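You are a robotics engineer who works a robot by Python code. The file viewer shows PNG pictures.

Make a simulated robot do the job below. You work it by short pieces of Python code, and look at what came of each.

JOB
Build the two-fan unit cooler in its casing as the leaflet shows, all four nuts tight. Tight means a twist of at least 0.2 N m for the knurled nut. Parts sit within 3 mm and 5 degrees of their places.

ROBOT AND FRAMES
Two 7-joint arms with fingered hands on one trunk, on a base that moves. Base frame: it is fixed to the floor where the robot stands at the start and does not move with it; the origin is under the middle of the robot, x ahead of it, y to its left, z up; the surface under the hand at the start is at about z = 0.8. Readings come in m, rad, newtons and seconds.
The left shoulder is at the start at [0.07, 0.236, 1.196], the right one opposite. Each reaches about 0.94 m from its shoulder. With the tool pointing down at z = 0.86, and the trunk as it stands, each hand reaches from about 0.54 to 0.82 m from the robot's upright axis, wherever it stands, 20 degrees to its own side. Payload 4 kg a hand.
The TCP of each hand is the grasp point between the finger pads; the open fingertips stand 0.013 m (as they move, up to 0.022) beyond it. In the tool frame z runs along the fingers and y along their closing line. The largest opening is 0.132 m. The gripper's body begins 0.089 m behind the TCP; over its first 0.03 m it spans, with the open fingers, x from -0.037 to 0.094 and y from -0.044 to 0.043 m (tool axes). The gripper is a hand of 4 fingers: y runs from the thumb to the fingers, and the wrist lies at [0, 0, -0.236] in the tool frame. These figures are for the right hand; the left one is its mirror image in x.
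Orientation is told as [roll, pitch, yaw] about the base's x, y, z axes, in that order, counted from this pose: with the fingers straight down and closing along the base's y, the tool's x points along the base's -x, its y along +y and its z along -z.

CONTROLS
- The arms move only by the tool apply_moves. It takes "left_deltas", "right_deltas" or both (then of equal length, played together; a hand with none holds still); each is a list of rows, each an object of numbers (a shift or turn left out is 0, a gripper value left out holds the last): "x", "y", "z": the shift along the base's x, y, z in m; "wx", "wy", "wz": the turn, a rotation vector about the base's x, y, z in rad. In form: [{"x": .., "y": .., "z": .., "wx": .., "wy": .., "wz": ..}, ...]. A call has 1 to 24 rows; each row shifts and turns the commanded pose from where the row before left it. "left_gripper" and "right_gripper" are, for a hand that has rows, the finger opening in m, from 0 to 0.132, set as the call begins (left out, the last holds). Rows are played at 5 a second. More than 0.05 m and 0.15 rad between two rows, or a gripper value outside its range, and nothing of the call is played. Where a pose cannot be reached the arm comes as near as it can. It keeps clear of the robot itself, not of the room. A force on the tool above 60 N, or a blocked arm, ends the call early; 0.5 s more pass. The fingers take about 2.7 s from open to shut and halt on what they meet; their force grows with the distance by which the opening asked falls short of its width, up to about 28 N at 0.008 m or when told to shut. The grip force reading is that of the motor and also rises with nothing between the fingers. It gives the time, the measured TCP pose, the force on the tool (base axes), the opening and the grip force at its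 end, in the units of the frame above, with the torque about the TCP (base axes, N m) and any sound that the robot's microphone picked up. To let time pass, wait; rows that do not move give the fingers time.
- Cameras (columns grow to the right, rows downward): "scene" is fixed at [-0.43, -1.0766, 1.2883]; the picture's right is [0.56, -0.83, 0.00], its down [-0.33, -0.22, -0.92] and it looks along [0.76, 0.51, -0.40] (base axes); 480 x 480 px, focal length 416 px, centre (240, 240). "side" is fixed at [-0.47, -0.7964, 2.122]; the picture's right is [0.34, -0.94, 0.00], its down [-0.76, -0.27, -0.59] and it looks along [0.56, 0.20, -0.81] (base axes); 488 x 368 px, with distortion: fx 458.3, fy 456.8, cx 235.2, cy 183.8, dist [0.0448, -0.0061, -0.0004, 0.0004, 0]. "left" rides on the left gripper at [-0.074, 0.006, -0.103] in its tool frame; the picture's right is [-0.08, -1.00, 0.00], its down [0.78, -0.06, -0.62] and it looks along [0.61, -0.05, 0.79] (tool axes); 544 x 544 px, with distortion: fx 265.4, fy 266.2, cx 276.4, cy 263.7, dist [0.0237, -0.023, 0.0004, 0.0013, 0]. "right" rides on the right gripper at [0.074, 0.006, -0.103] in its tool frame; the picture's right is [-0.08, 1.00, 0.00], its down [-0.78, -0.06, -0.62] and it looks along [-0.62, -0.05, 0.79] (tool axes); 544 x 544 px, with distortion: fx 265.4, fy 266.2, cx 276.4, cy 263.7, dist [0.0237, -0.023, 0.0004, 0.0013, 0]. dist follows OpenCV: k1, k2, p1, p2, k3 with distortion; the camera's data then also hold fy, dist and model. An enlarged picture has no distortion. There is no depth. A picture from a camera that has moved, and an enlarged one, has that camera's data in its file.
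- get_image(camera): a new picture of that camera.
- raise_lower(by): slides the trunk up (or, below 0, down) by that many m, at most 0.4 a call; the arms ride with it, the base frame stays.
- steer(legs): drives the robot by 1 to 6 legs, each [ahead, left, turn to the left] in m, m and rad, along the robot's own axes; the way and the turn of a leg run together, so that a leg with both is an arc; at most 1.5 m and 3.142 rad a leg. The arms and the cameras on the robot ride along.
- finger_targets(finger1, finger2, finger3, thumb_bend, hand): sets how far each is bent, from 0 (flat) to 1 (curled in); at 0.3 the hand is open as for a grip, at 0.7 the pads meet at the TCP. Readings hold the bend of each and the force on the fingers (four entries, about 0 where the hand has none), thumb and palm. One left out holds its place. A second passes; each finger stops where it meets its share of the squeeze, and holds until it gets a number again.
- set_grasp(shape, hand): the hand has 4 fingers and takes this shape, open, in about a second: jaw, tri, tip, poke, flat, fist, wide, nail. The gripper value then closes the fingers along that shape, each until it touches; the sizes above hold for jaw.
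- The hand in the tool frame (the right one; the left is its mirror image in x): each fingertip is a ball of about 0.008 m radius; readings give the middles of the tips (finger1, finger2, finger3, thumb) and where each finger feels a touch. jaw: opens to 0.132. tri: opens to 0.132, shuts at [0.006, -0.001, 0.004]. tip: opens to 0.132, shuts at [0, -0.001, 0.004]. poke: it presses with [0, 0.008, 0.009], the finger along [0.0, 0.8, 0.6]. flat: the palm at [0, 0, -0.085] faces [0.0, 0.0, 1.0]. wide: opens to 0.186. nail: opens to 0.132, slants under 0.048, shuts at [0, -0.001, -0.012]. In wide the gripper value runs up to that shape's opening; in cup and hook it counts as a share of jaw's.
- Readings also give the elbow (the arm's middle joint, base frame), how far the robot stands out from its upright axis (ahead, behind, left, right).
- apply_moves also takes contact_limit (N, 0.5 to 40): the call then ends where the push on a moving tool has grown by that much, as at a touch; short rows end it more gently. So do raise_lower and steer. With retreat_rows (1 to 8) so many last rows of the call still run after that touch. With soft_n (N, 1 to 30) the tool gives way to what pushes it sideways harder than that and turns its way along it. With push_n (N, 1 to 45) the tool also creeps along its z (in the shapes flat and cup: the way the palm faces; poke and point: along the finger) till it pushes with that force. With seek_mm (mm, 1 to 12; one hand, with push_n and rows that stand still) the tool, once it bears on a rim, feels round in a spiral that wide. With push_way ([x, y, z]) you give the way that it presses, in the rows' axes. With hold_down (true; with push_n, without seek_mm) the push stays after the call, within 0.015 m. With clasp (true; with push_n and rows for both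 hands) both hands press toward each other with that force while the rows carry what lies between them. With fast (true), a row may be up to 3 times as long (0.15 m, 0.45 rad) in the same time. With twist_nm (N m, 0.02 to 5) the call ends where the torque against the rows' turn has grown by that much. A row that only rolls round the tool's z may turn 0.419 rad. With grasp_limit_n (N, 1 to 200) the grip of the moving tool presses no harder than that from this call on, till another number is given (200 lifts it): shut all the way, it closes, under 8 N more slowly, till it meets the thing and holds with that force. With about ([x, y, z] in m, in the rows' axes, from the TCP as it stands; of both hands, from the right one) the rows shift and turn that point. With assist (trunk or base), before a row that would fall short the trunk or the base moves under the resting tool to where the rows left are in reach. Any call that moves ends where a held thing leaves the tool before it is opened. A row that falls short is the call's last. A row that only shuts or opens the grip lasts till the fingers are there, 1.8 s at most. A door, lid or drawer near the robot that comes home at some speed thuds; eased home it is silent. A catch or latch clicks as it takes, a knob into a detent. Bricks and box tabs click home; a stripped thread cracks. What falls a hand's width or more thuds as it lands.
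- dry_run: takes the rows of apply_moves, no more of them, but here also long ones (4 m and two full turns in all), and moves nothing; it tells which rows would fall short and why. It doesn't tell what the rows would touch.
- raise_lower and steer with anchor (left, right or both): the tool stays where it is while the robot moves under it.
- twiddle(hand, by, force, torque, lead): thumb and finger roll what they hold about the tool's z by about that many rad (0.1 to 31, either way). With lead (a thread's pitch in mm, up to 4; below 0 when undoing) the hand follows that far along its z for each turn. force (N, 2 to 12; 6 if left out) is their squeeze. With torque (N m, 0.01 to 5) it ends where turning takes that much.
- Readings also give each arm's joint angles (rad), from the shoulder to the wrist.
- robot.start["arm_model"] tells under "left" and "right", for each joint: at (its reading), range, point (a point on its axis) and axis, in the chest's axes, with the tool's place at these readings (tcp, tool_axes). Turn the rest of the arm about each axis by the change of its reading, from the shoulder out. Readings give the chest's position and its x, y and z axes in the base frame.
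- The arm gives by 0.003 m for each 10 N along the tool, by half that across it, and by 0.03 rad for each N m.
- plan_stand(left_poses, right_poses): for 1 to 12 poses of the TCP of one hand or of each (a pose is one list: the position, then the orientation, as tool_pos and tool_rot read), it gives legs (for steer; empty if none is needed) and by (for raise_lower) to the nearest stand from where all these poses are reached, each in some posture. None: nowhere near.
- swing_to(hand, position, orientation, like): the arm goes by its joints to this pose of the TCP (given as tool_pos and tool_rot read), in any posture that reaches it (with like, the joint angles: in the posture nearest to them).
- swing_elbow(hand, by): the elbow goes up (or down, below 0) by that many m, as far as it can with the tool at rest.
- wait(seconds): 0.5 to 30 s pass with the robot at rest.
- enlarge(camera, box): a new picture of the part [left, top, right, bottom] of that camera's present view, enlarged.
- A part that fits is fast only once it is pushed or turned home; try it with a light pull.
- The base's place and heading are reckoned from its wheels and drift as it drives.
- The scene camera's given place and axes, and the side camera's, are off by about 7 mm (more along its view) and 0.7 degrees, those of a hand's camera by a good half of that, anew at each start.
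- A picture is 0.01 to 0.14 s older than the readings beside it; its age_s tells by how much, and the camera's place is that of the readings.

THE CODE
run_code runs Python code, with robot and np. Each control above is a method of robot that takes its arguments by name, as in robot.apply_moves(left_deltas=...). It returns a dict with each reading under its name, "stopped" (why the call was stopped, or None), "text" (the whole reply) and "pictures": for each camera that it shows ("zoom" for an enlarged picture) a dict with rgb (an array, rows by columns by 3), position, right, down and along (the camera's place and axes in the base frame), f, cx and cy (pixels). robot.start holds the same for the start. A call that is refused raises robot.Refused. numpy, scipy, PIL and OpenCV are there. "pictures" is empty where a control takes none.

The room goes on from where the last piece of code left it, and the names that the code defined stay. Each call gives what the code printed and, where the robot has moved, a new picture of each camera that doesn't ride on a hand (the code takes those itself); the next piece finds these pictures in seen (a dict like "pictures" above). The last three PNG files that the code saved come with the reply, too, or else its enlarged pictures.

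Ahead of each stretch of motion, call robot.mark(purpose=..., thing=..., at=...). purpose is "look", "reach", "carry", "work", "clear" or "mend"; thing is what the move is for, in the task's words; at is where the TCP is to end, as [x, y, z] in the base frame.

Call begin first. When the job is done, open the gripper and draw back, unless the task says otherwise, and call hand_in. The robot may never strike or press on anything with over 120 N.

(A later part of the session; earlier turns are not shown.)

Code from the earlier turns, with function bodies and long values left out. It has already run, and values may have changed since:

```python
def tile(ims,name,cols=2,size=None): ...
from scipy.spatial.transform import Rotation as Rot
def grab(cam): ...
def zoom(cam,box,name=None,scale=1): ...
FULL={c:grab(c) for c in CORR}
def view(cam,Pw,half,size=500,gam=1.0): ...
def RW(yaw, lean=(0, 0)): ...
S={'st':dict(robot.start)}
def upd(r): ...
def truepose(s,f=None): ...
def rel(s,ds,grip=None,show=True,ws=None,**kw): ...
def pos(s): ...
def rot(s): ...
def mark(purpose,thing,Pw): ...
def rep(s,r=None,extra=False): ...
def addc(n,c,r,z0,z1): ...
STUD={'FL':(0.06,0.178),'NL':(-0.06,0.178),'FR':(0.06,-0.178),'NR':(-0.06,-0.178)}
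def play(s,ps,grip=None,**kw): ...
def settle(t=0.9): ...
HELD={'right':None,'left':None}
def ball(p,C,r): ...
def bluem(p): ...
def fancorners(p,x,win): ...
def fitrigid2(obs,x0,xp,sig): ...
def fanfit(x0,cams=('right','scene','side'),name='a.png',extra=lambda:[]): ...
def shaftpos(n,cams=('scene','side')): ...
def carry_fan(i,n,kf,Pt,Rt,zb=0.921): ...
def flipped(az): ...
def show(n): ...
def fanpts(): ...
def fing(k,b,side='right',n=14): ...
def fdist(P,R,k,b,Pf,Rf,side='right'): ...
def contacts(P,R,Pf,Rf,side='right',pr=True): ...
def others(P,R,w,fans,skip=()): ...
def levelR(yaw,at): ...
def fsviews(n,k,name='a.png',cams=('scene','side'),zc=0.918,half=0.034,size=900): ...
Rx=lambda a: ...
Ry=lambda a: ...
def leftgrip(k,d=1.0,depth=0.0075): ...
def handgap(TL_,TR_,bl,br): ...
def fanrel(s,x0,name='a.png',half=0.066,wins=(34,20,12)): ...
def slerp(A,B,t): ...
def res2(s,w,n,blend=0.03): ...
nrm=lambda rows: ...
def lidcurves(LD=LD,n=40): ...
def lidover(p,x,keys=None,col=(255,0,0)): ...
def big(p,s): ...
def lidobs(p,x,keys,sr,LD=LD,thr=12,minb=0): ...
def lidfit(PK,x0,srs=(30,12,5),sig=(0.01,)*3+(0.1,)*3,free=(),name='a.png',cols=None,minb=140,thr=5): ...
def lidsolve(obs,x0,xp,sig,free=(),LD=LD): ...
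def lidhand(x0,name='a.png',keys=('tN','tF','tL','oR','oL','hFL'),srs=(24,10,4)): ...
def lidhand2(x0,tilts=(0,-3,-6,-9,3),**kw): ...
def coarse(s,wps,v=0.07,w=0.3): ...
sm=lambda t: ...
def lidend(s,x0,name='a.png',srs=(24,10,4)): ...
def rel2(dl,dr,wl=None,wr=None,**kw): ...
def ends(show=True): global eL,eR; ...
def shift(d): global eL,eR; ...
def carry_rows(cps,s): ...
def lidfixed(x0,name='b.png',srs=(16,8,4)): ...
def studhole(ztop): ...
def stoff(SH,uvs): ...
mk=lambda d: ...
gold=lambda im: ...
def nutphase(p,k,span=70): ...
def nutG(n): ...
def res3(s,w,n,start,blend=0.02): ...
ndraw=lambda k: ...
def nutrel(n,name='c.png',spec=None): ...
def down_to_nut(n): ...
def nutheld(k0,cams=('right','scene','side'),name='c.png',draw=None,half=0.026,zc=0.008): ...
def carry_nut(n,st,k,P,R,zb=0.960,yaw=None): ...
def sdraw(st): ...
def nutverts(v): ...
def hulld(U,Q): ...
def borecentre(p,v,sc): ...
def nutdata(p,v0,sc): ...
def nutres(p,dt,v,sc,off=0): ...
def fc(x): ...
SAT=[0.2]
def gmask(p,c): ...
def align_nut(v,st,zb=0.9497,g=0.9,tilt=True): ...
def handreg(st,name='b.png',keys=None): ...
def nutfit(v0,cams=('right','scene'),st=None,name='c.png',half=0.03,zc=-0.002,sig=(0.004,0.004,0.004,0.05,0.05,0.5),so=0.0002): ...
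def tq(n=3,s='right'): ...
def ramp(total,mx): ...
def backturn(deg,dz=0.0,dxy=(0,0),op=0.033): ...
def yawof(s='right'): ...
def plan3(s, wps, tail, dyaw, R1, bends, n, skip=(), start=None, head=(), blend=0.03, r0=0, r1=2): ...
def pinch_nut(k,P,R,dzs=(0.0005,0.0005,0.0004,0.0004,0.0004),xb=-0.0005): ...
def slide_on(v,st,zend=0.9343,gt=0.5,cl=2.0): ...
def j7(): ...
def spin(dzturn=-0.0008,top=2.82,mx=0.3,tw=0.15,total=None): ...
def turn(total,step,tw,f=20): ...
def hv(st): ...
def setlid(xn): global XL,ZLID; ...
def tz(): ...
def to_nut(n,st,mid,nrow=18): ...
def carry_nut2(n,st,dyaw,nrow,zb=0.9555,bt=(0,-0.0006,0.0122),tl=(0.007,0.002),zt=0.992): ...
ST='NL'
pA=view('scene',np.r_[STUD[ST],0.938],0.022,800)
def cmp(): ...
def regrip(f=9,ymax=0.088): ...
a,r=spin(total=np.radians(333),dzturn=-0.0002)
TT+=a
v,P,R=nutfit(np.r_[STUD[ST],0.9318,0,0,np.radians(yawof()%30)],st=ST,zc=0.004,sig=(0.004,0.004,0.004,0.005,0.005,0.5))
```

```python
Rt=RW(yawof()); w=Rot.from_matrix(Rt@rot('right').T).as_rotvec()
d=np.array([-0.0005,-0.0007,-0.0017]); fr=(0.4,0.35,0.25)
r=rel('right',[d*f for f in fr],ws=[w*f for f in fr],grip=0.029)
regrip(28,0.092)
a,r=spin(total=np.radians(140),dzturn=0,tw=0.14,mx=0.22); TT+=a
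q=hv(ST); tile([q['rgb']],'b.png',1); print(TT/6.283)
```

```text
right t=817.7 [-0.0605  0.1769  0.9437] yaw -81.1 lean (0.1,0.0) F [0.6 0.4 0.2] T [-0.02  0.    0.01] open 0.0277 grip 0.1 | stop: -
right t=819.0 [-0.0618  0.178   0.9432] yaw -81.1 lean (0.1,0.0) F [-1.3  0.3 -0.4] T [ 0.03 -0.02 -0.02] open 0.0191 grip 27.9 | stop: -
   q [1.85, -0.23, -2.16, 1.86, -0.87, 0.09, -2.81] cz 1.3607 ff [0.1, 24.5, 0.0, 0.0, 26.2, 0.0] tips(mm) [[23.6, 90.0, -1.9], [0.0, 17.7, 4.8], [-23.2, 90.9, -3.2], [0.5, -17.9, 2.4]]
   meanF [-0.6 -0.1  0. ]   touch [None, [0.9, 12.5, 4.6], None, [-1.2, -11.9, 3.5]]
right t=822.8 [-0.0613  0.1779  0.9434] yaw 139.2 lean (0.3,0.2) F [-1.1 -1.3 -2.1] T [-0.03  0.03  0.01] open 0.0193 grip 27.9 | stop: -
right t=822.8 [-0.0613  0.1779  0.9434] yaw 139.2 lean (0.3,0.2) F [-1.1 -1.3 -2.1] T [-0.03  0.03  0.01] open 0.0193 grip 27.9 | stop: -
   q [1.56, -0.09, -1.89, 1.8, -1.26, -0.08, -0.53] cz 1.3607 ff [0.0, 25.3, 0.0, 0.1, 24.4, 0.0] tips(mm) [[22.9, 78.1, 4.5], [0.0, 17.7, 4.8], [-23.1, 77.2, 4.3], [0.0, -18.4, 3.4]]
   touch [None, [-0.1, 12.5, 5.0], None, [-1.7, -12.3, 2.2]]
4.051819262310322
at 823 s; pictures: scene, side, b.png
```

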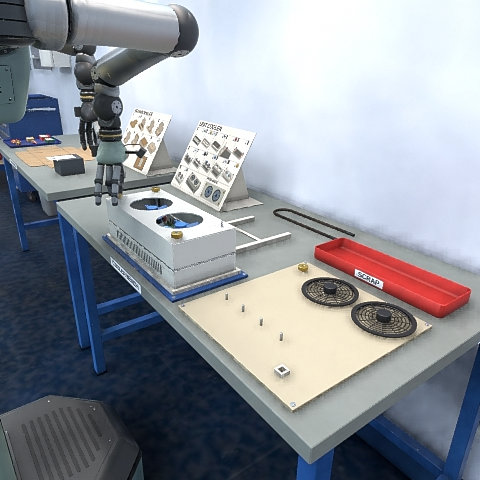

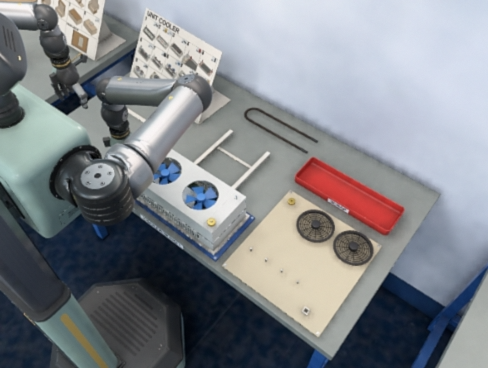

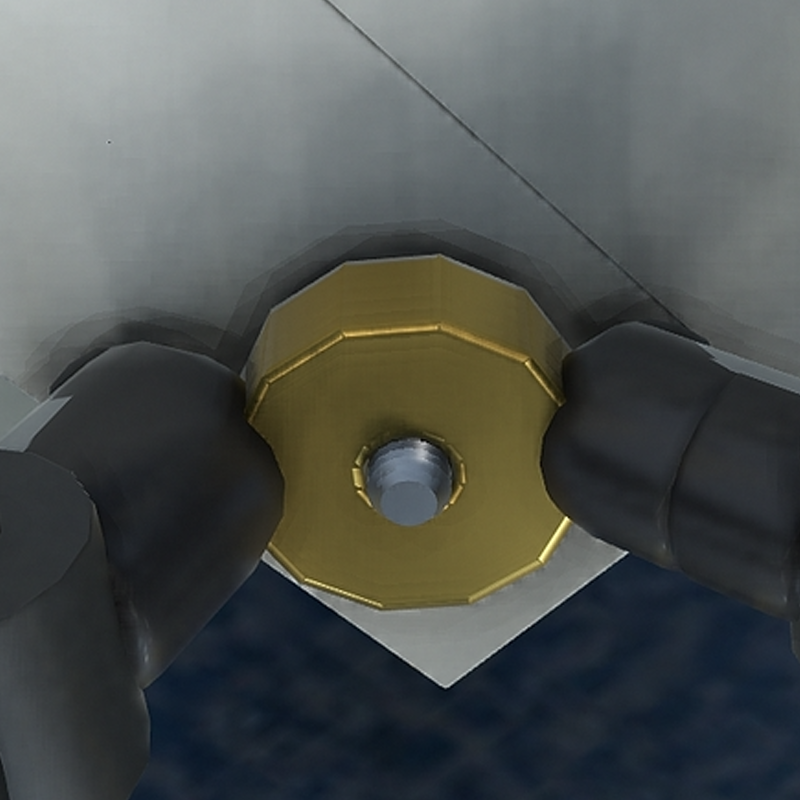

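```python
q0=q; y0=yawof()
r=rel('right',[(0,0,-0.00001)]*24,ws=[(0,0,-0.07)]*24,twist_nm=0.27); rep('right',extra=True); TT+=np.radians((y0-yawof())%360)
q=hv(ST); tile([q0['rgb'],q['rgb']],'b.png',2); print(TT/6.283,r['stopped'])
```

```text
right t=827.9 [-0.0608  0.1769  0.9446] yaw 42.7 lean (0.4,0.1) F [ 1.4  0.8 -0.1] T [0.   0.   0.13] open 0.0187 grip 28.1 | stop: -
right t=827.9 [-0.0608  0.1769  0.9446] yaw 42.7 lean (0.4,0.1) F [ 1.4  0.8 -0.1] T [0.   0.   0.13] open 0.0187 grip 28.1 | stop: -
   q [1.59, -0.1, -1.92, 1.81, -1.23, -0.06, 1.16] cz 1.3602 ff [0.1, 26.5, 0.0, 0.0, 26.5, 0.0] tips(mm) [[23.6, 76.9, 3.6], [0.0, 17.7, 4.8], [-23.1, 77.2, 4.3], [0.0, -18.4, 3.4]]
   touch [None, [0.5, 11.9, 5.1], None, [0.0, -12.0, 2.0]]
4.319848866015877 None
at 828 s; pictures: scene, side, b.png
```

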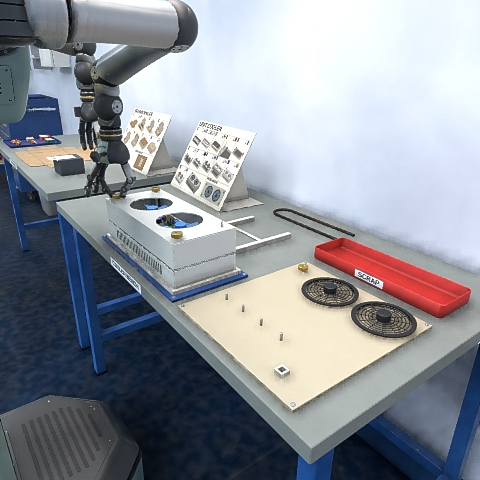

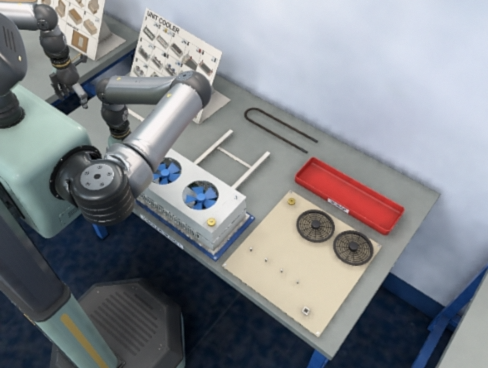

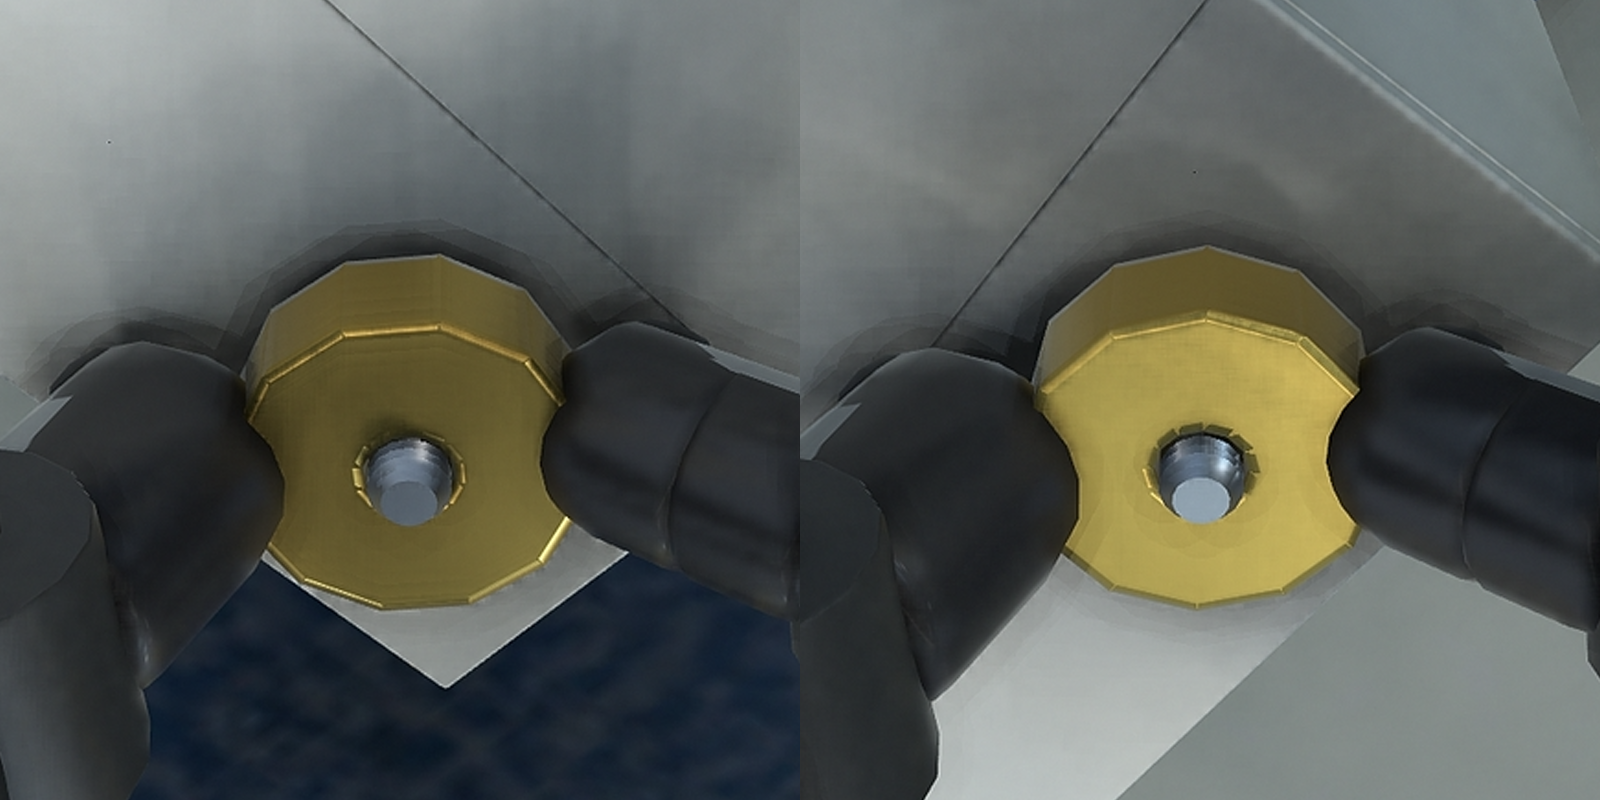

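```python
q0=q; y0=yawof()
r=rel('right',[(0,0,-0.00003)]*10,ws=[(0,0,-0.055)]*10,twist_nm=0.19); rep('right',extra=True); TT+=np.radians((y0-yawof())%360)
q=hv(ST); tile([q0['rgb'],q['rgb']],'b.png',2); print(TT/6.283,r['stopped'])
```

```text
right t=830.8 [-0.0592  0.1759  0.9452] yaw 12.0 lean (0.2,0.2) F [ 0.8 -2.9  1.2] T [0.02 0.04 0.35] open 0.0192 grip 27.9 | stop: -
right t=830.8 [-0.0592  0.1759  0.9452] yaw 12.0 lean (0.2,0.2) F [ 0.8 -2.9  1.2] T [0.02 0.04 0.35] open 0.0192 grip 27.9 | stop: -
   q [1.58, -0.1, -1.91, 1.8, -1.24, -0.06, 1.7] cz 1.3623 ff [0.0, 27.4, 0.0, 0.1, 30.0, 0.0] tips(mm) [[23.6, 76.9, 3.6], [0.0, 17.7, 4.8], [-23.1, 77.2, 4.3], [0.0, -18.4, 3.4]]
   touch [None, [-0.1, 11.4, 4.8], None, [1.2, -11.4, 3.8]]
4.4049944970917965 None
at 831 s; pictures: scene, side, b.png
```

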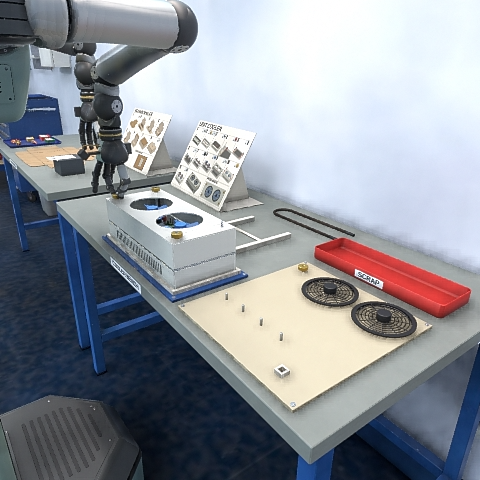

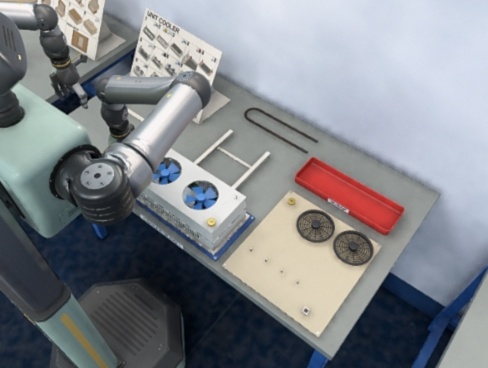

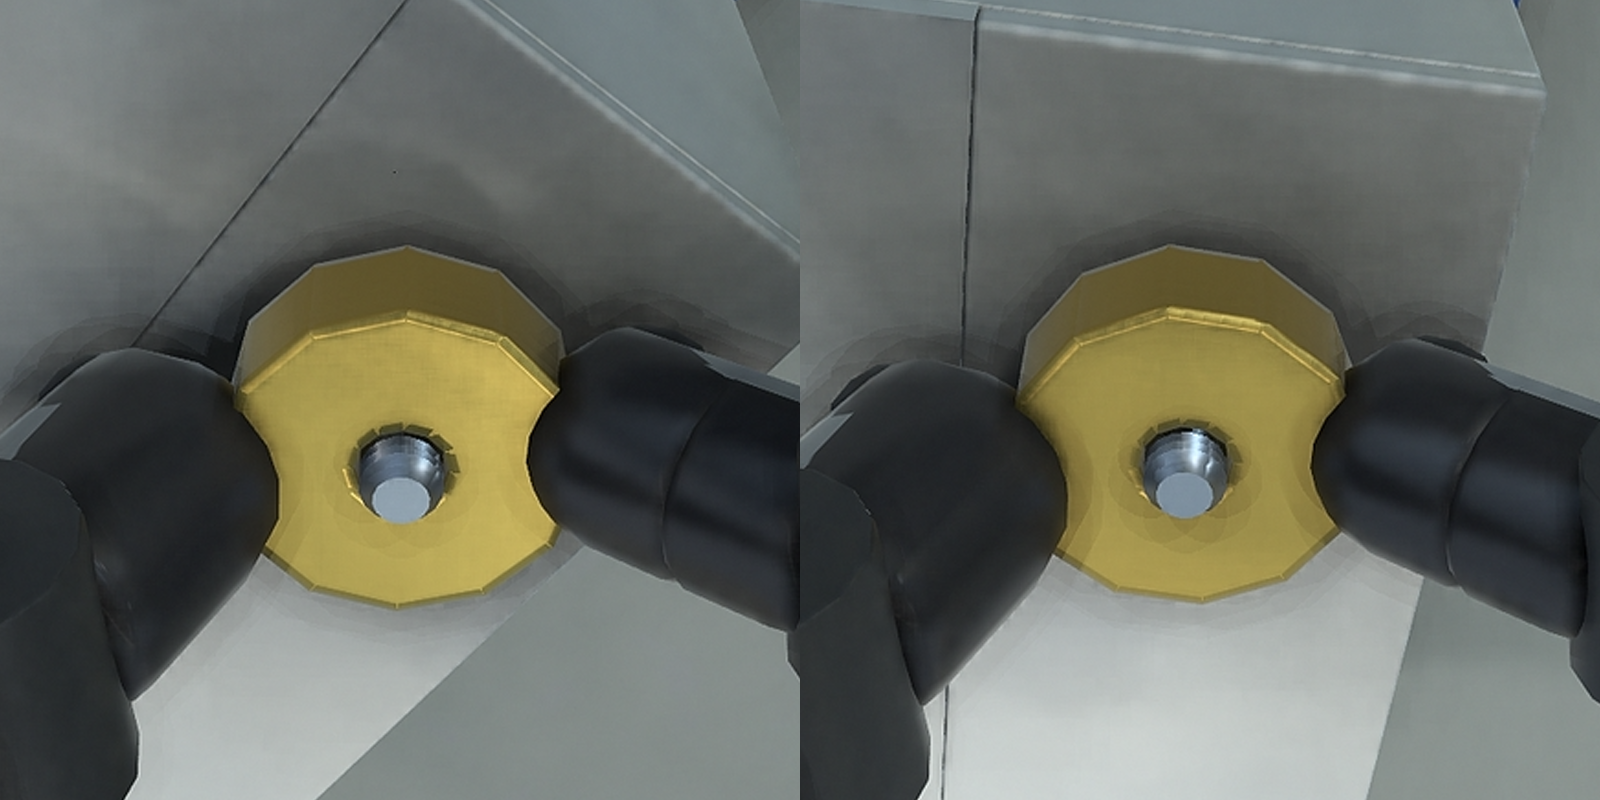

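```python
t_=tq(1); assert t_[2]>0.26
addc('nNL',STUD['NL'],0.013,0.931,0.9445)
ps,c_,ok,Pg=to_nut('nut4','NL',(0.17,-0.19,0.99),nrow=14)
assert ok and c_>0.005
mark('clear','knurled nut 3',np.r_[STUD['NL'],0.96])
rel('right',[(0,0,0.0006)],grip=0.036); rep('right',extra=True)
assert S['st']['right_opening']>0.031
ps,c_,ok,Pg=to_nut('nut4','NL',(0.17,-0.19,0.99),nrow=14)
assert ok and c_>0.005
mark('reach','knurled nut 4',Pg)
play('right',ps); settle(); rep('right',extra=True)
SAT[0]=0.36
k,P,R=nutrel('nut4')
```

```text
T [0.27] mean [-0.001  0.032  0.27 ] F [ 0.8 -3.2  0.1]
19 rows; step 0.0507 turn 0.049; clearance (0.002, 'lid') [-0.059  0.176  0.947] every row is in reach
(0.0235, 'studNL') (0.0406, 'g1') 40.94119479532418
Traceback (most recent call last):
  File "code349", line 4, in <module>
    assert ok and c_>0.005
           ^^^^^^^^^^^^^^^
AssertionError
at 831 s; pictures: scene, side
```

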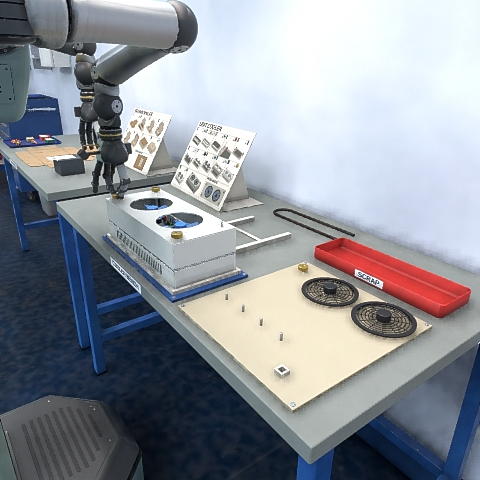

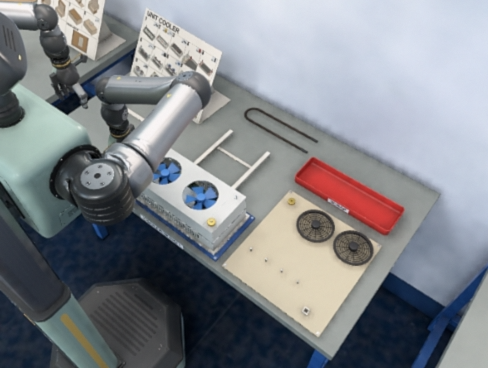

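```python
t_=tq(2); assert t_[2]>0.255
mark('clear','knurled nut 3',np.r_[STUD['NL'],0.96])
rel('right',[(0,0,0.0006)],grip=0.036); rep('right',extra=True)
assert S['st']['right_opening']>0.031
ps,c_,ok,Pg=to_nut('nut4','NL',(0.17,-0.19,0.99),nrow=16)
assert ok and c_>0.005
mark('reach','knurled nut 4',Pg)
play('right',ps); settle(); rep('right',extra=True)
SAT[0]=0.36
k,P,R=nutrel('nut4')
```

```text
T [0.31 0.3 ] mean [-0.024  0.007  0.305] F [ 0.2 -3.1  0.1]
right t=834.6 [-0.0595  0.1757  0.9456] yaw 11.6 lean (0.3,0.1) F [ 0.4 -0.7  0.6] T [-0.01  0.03 -0.04] open 0.0366 grip 0.0 | stop: -
right t=834.6 [-0.0595  0.1757  0.9456] yaw 11.6 lean (0.3,0.1) F [ 0.4 -0.7  0.6] T [-0.01  0.03 -0.04] open 0.0366 grip 0.0 | stop: -
   q [1.58, -0.1, -1.91, 1.81, -1.24, -0.06, 1.7] cz 1.3618 ff [0.0, 0.0, 0.0, 0.0, 0.0, 0.0] tips(mm) [[23.2, 102.1, -12.5], [-0.5, 25.4, 5.5], [-23.4, 103.1, -12.2], [-0.5, -28.1, 3.0]]
21 rows; step 0.0436 turn 0.043; clearance (0.0023, 'lid') [-0.059  0.176  0.947] every row is in reach
(0.0227, 'studNL') (0.0406, 'g1') 41.22876231288153
right t=839.8 [ 0.2277 -0.2835  0.8467] yaw 52.3 lean (-0.0,-0.1) F [-0.  -1.1  0.1] T [-0.    0.01  0.  ] open 0.0366 grip 0.0 | stop: -
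right t=839.8 [ 0.2277 -0.2835  0.8467] yaw 52.3 lean (-0.0,-0.1) F [-0.  -1.1  0.1] T [-0.    0.01  0.  ] open 0.0366 grip 0.0 | stop: -
   q [1.44, 0.53, -2.19, 0.87, -0.95, 0.33, -0.41] cz 1.3601 ff [0.0, 0.0, 0.0, 0.0, 0.1, 0.1] tips(mm) [[23.2, 102.1, -12.5], [-0.5, 25.4, 5.5], [-23.4, 103.1, -12.2], [-0.5, -28.1, 3.0]]
base [ 0.2304 -0.2855  0.8105] tilt deg [0. 0.] sd [0.09 0.09 0.17 0.17 0.17] n 32 rms 0.13
in tool [ 0.72 -3.73 35.32] P [ 0.228  -0.2827  0.8458] read [ 0.2277 -0.2835  0.8467]
at 840 s; pictures: scene, side, c.png
```

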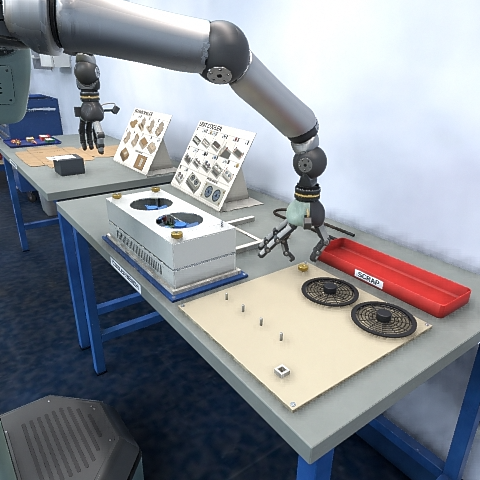

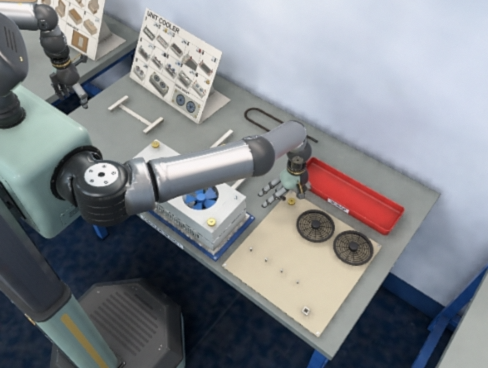

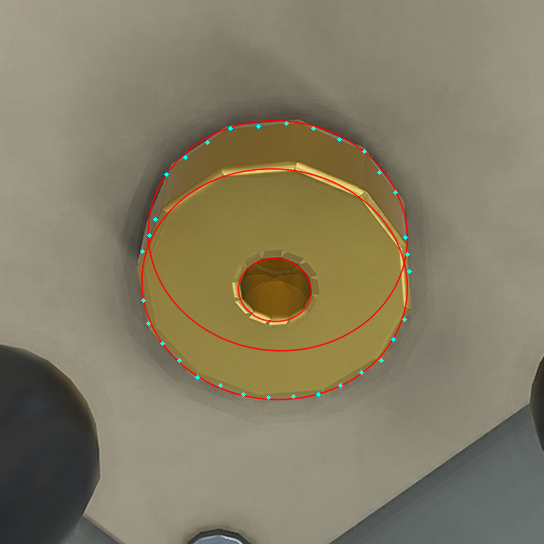

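```python
FULL['right']=grab('right'); PG1=big(zoom('right',[0,0,544,544]),1.75); tile([PG1['rgb']],'a.png',1)
k,P,R=down_to_nut('nut4')
```

```text
base [ 0.2304 -0.2855  0.8105] tilt deg [0. 0.] sd [0.09 0.09 0.17 0.17 0.17] n 32 rms 0.14
in tool [ 0.71 -3.73 35.33] P [ 0.228  -0.2827  0.8458] read [ 0.2277 -0.2835  0.8467]
[ 0.0013 -0.0019 -0.0225]
right t=842.1 [ 0.2294 -0.2863  0.8236] yaw 52.3 lean (0.1,-0.1) F [ 0.4 -0.2  0.3] T [-0.03 -0.01 -0.01] open 0.0366 grip 0.0 | stop: -
right t=842.1 [ 0.2294 -0.2863  0.8236] yaw 52.3 lean (0.1,-0.1) F [ 0.4 -0.2  0.3] T [-0.03 -0.01 -0.01] open 0.0366 grip 0.0 | stop: -
   q [1.39, 0.49, -2.2, 0.78, -0.91, 0.36, -0.43] cz 1.3601 ff [0.0, 0.0, 0.0, 0.0, 0.0, 0.1] tips(mm) [[23.2, 102.1, -12.5], [-0.5, 25.4, 5.5], [-23.4, 103.1, -12.2], [-0.5, -28.1, 3.0]]
base [ 0.2313 -0.286   0.8105] tilt deg [0. 0.] sd [0.1  0.1  0.16 0.17 0.17] n 32 rms 0.12
in tool [-0.32 -1.53 12.93] P [ 0.2299 -0.2853  0.8235] read [ 0.2294 -0.2863  0.8236]
at 842 s; pictures: scene, side, a.png, c.png
```

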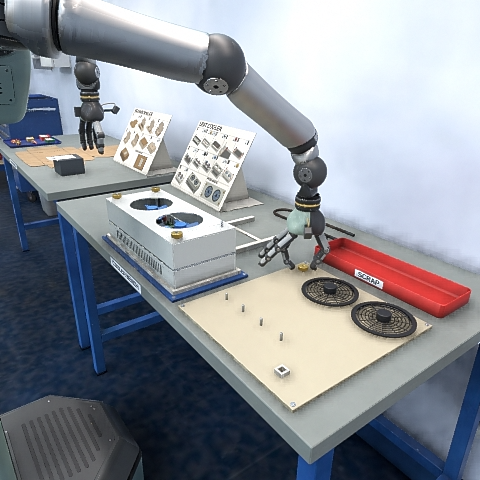

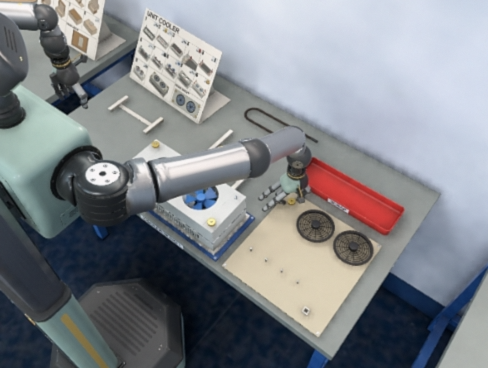

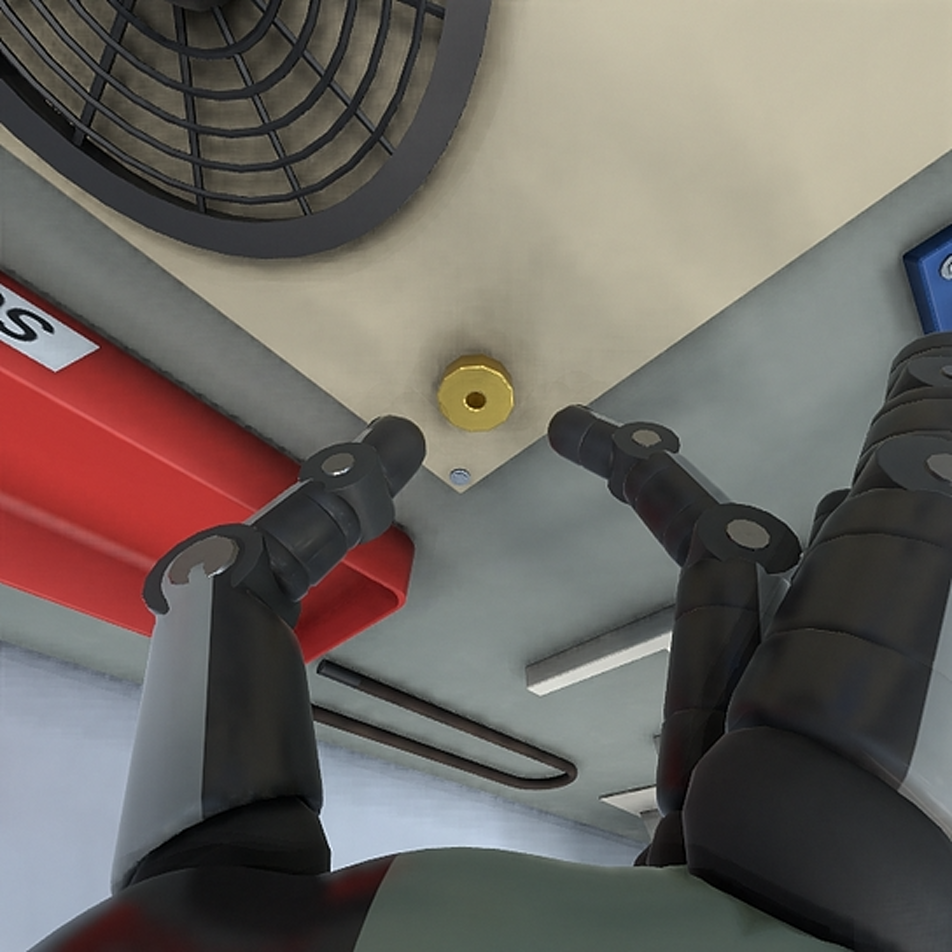

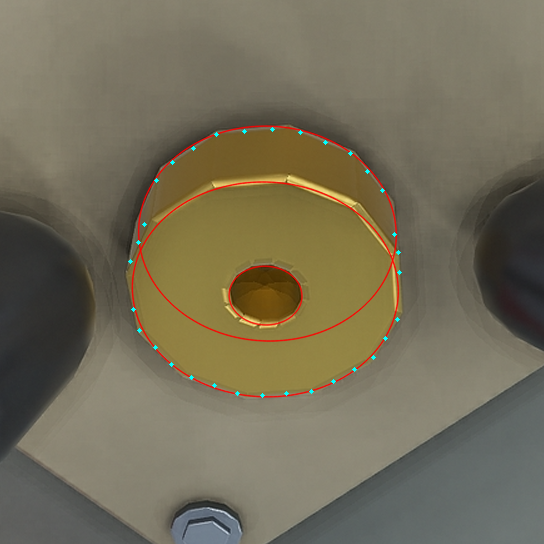

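```python
pinch_nut(k,P,R,dzs=(0.0004,0.0003))
k,P,R=nutheld(np.r_[k[:2],0.8105,0,0],cams=('right','scene'))
ps,c_,ok,bt,Hh=carry_nut2('nut4','FR',168,19,tl=(0.008,0.004,0.0015))
```

```text
right t=842.9 [ 0.2288 -0.2845  0.8219] yaw 52.3 lean (0.1,-0.2) F [0.6 0.  0.1] T [-0.02  0.02  0.01] open 0.0366 grip 0.1 | stop: -
right t=842.9 [ 0.2288 -0.2845  0.8219] yaw 52.3 lean (0.1,-0.2) F [0.6 0.  0.1] T [-0.02  0.02  0.01] open 0.0366 grip 0.1 | stop: -
   q [1.39, 0.49, -2.2, 0.78, -0.91, 0.36, -0.43] cz 1.3601 ff [0.0, 0.1, 0.0, 0.0, 0.0, 0.0] tips(mm) [[23.2, 102.1, -12.5], [-0.5, 25.4, 5.5], [-23.4, 103.1, -12.2], [-0.5, -28.1, 3.0]]
right t=844.4 [ 0.229  -0.2846  0.8218] yaw 52.3 lean (0.0,-0.0) F [0.  0.5 1.1] T [-0.02 -0.01 -0.02] open 0.023 grip 3.9 | stop: -
right t=845.0 [ 0.2289 -0.2847  0.8218] yaw 52.3 lean (-0.0,-0.1) F [-0.2 -0.2  0.4] T [ 0.01 -0.03 -0.02] open 0.0239 grip 3.4 | stop: -
   q [1.39, 0.49, -2.2, 0.78, -0.91, 0.36, -0.43] cz 1.3601 ff [0.1, 3.4, 0.0, 0.0, 3.7, 0.1] tips(mm) [[23.7, 90.9, -2.7], [-0.1, 18.5, 4.4], [-22.9, 89.7, -3.3], [-0.3, -21.1, 2.6]]
   meanF [-0.2 -0.2  0.2]   touch [None, [1.1, 12.5, 5.2], None, [0.5, -14.0, 4.6]]
base [ 0.23   -0.2856  0.8101] tilt deg [-0.6  0.3] sd [0.47 0.48 0.48 0.43 0.42] n 44 rms 0.09
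in tool [-0.6  -0.54 12.05] axis [  0.1   0.9 -57.3]
24 rows; step 0.0175 turn 0.149; clearance (0.0227, 'lid') [ 0.06  -0.177  0.968] every row is in reach
at 845 s; pictures: scene, side, c.png
```

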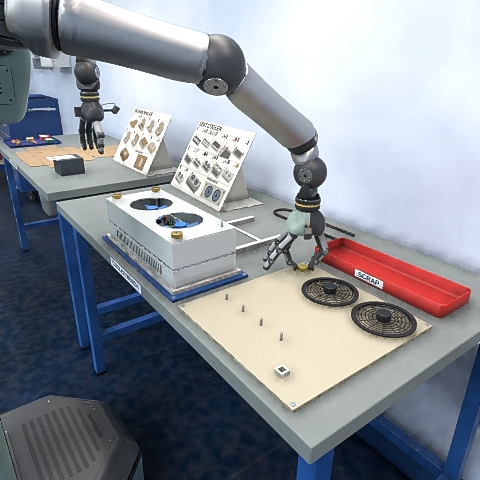

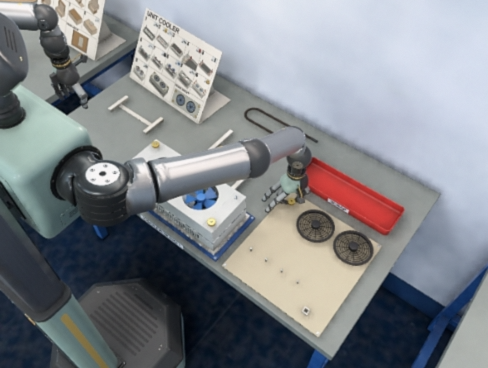

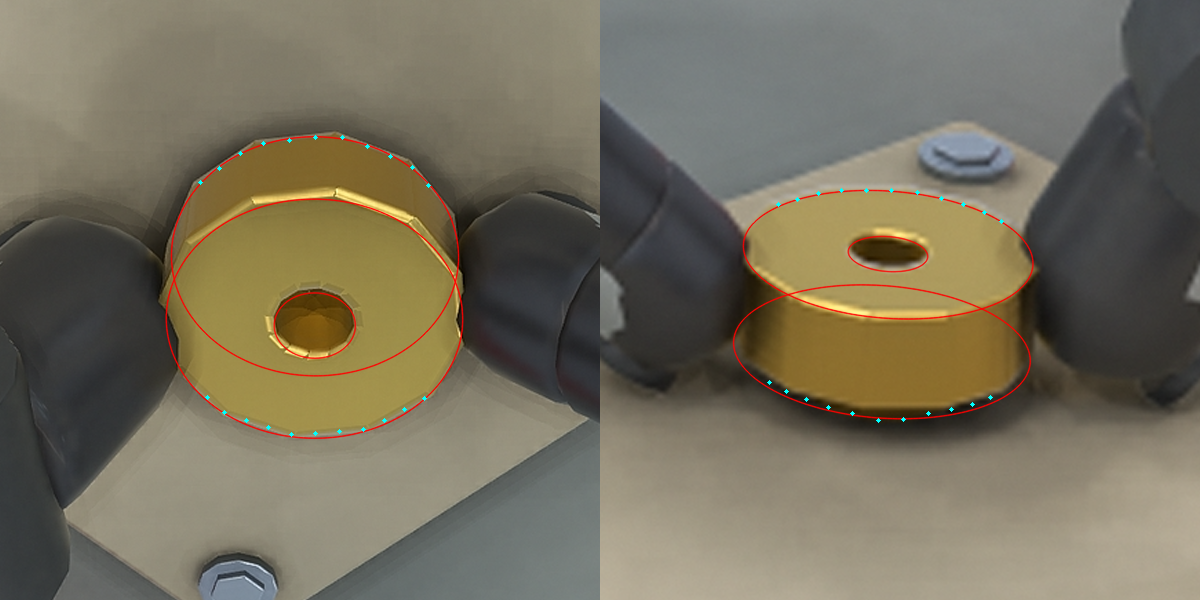

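```python
assert ok and c_>0.006
mark('carry','knurled nut 4 onto its stud',np.r_[STUD['FR'],0.947])
play('right',ps,grasp_limit_n=11); settle(); rep('right',extra=True)
SAT[0]=0.2; ST='FR'
P2,R2=truepose('right',grab('right')); k0=P2+R2@bt
v,P,R=nutfit(np.r_[k0,0,0,np.radians(yawof()%30)],st='FR',zc=0.0)
```

```text
right t=850.1 [ 0.0599 -0.1783  0.9689] yaw -139.6 lean (0.4,-0.1) F [ 0.1 -0.1 -1.6] T [-0.    0.01  0.01] open 0.022 grip 5.0 | stop: -
right t=850.1 [ 0.0599 -0.1783  0.9689] yaw -139.6 lean (0.4,-0.1) F [ 0.1 -0.1 -1.6] T [-0.    0.01  0.01] open 0.022 grip 5.0 | stop: -
   q [1.86, 0.82, -2.23, 1.97, -1.09, 0.01, -2.74] cz 1.3634 ff [0.1, 4.1, 0.0, 0.0, 4.5, 0.0] tips(mm) [[23.1, 81.9, 2.5], [-0.1, 18.5, 4.4], [-22.5, 82.3, 1.9], [-0.2, -21.6, 4.2]]
   touch [None, [2.2, 12.1, 5.8], None, [0.3, -13.3, 3.9]]
hand offset [-1.02 -1.4   0.33] [0.08 0.14 0.14] sd [0.17 0.07 0.25] [0.1  0.1  0.08] n 90 inl 87 med 0.04 {}
nut base [ 0.0608 -0.1745  0.9576] tilt [1.  0.7] phase 15.0 sd [0.19 0.2  0.17 0.4  0.39 1.13] | in tool [ 0.14 -0.93 12.31] [ 0.9 -0.2]
at 850 s; pictures: scene, side, b.png, c.png
```

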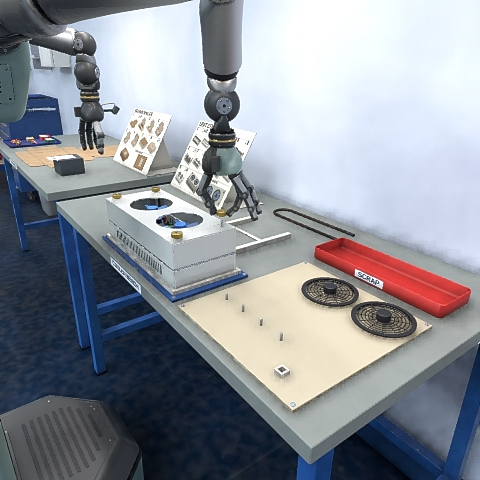

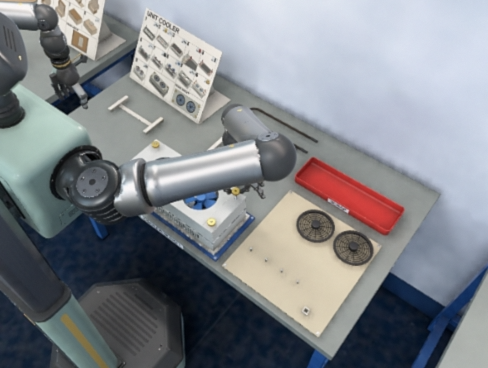

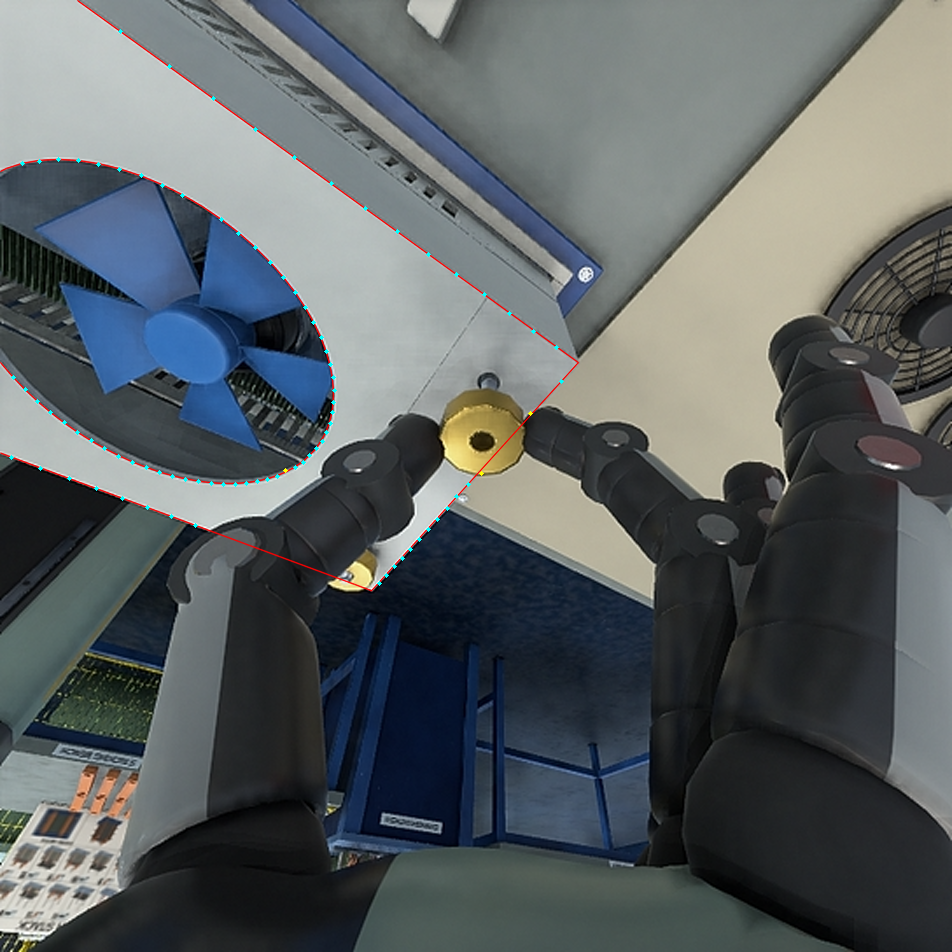

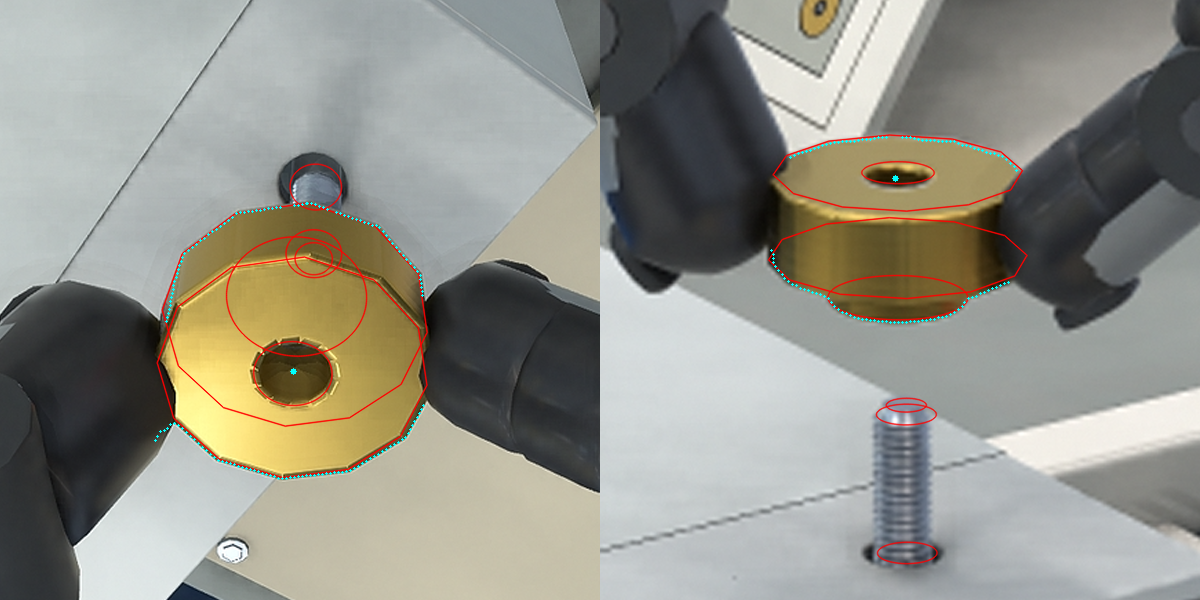

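```python
STUD['FR']=(0.0599,-0.1766)
v,P,R=slide_on(v,'FR',zend=0.9343,gt=0.4)
```

```text
[-0.83 -1.93 -0.03] [ 0.2898 -0.3925  0.    ]
right t=852.9 [ 0.0596 -0.1797  0.9536] yaw -139.7 lean (-0.2,-0.0) F [-0.6 -1.1  0.8] T [-0.02  0.02  0.01] open 0.0194 grip 5.0 | stop: stopped in row 11 (right hand): the force on the tool changed by as much as was asked; the commanded pose now 
19 rows
right t=852.9 [ 0.0596 -0.1797  0.9536] yaw -139.7 lean (-0.2,-0.0) F [-0.6 -1.1  0.8] T [-0.02  0.02  0.01] open 0.0194 grip 5.0 | stop: stopped in row 11 (right hand): the force on the tool changed by as much as was asked; the commanded pose now 
   q [1.82, 0.83, -2.24, 1.96, -1.06, -0.03, -2.76] cz 1.3633 ff [0.0, 4.8, 0.0, 0.0, 4.2, 0.2] tips(mm) [[23.1, 81.9, 2.5], [0.2, 16.1, 5.1], [-22.7, 82.5, -0.1], [0.0, -18.5, 3.8]]
   touch [None, [0.7, 12.1, 4.5], None, [0.0, -12.9, 3.7]]
hand offset [-0.92 -1.43 -0.83] [0.17 0.   0.22] sd [0.24 0.07 0.32] [0.11 0.11 0.1 ] n 81 inl 78 med 0.05 {}
nut base [ 0.0587 -0.1775  0.9405] tilt [11.7  3.9] phase 20.1 sd [0.2  0.2  0.18 0.43 0.36 1.53] | in tool [-1.   -1.29 12.84] [11.5  4.6]
at 853 s; pictures: scene, side, b.png, c.png
```

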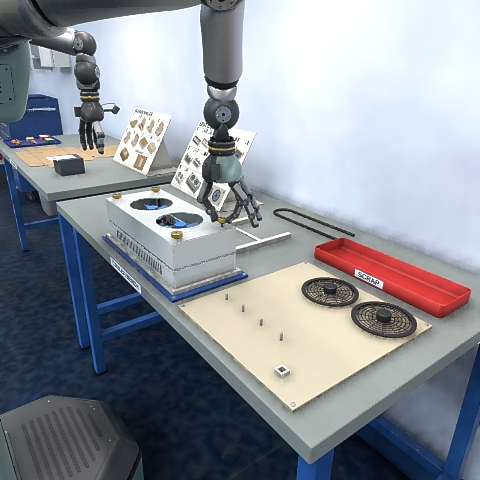

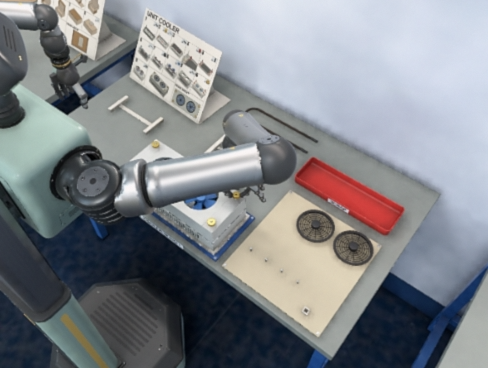

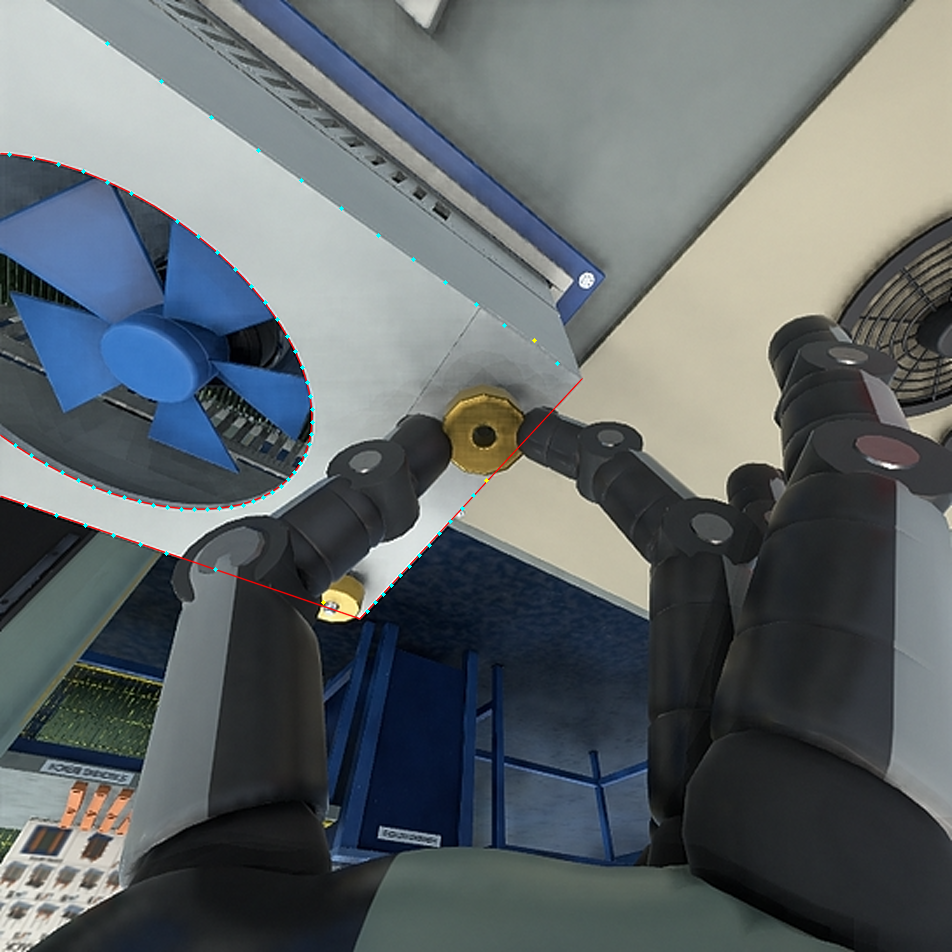

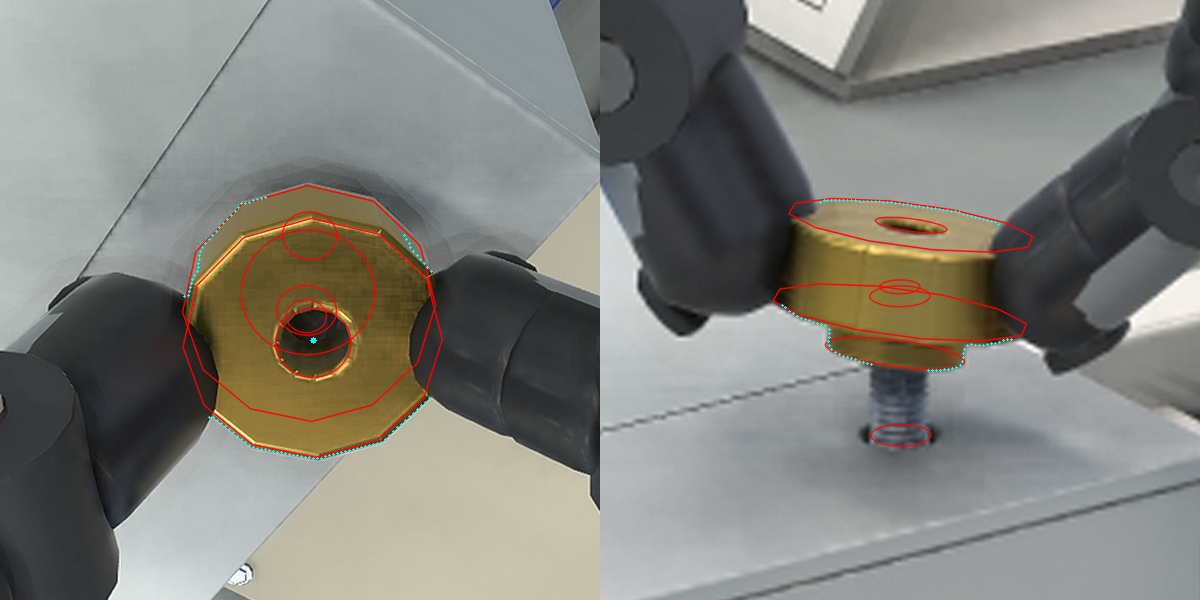

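```python
r=rel('right',[(-0.0002,0.0001,-0.0006)]*2+[(0,0,-0.0006)]*3+[(0,0,0)],contact_limit=3.0); settle(); rep('right',extra=True)
v,P,R=nutfit(np.r_[v[:2],v[2]-0.003,v[3:5]*0.5,v[5]],st='FR',zc=0.004,sig=(0.004,0.004,0.004,0.15,0.15,0.5))
```

```text
right t=854.4 [ 0.0595 -0.1796  0.9515] yaw -139.7 lean (-0.2,-0.0) F [-2.8 -0.7  1.2] T [-0.01  0.04  0.01] open 0.0189 grip 10.7 | stop: -
right t=854.4 [ 0.0595 -0.1796  0.9515] yaw -139.7 lean (-0.2,-0.0) F [-2.8 -0.7  1.2] T [-0.01  0.04  0.01] open 0.0189 grip 10.7 | stop: -
   q [1.82, 0.82, -2.24, 1.96, -1.05, -0.03, -2.76] cz 1.3633 ff [0.1, 8.9, 0.1, 0.1, 8.7, 0.1] tips(mm) [[22.8, 78.2, 3.7], [0.1, 14.6, 5.4], [-24.0, 78.1, 2.1], [0.0, -18.5, 3.8]]
   touch [None, [1.1, 11.0, 4.9], None, [-1.3, -12.5, 3.0]]
hand offset [-2.27 -1.98  0.08] [0.11 0.04 0.28] sd [0.26 0.08 0.34] [0.11 0.12 0.09] n 75 inl 74 med 0.05 {}
nut base [ 0.0585 -0.1772  0.9389] tilt [9.5 4. ] phase 22.5 sd [0.2  0.21 0.18 0.42 0.39 1.56] | in tool [-1.26 -1.32 12.42] [10.   3.2]
at 854 s; pictures: scene, side, b.png, c.png
```

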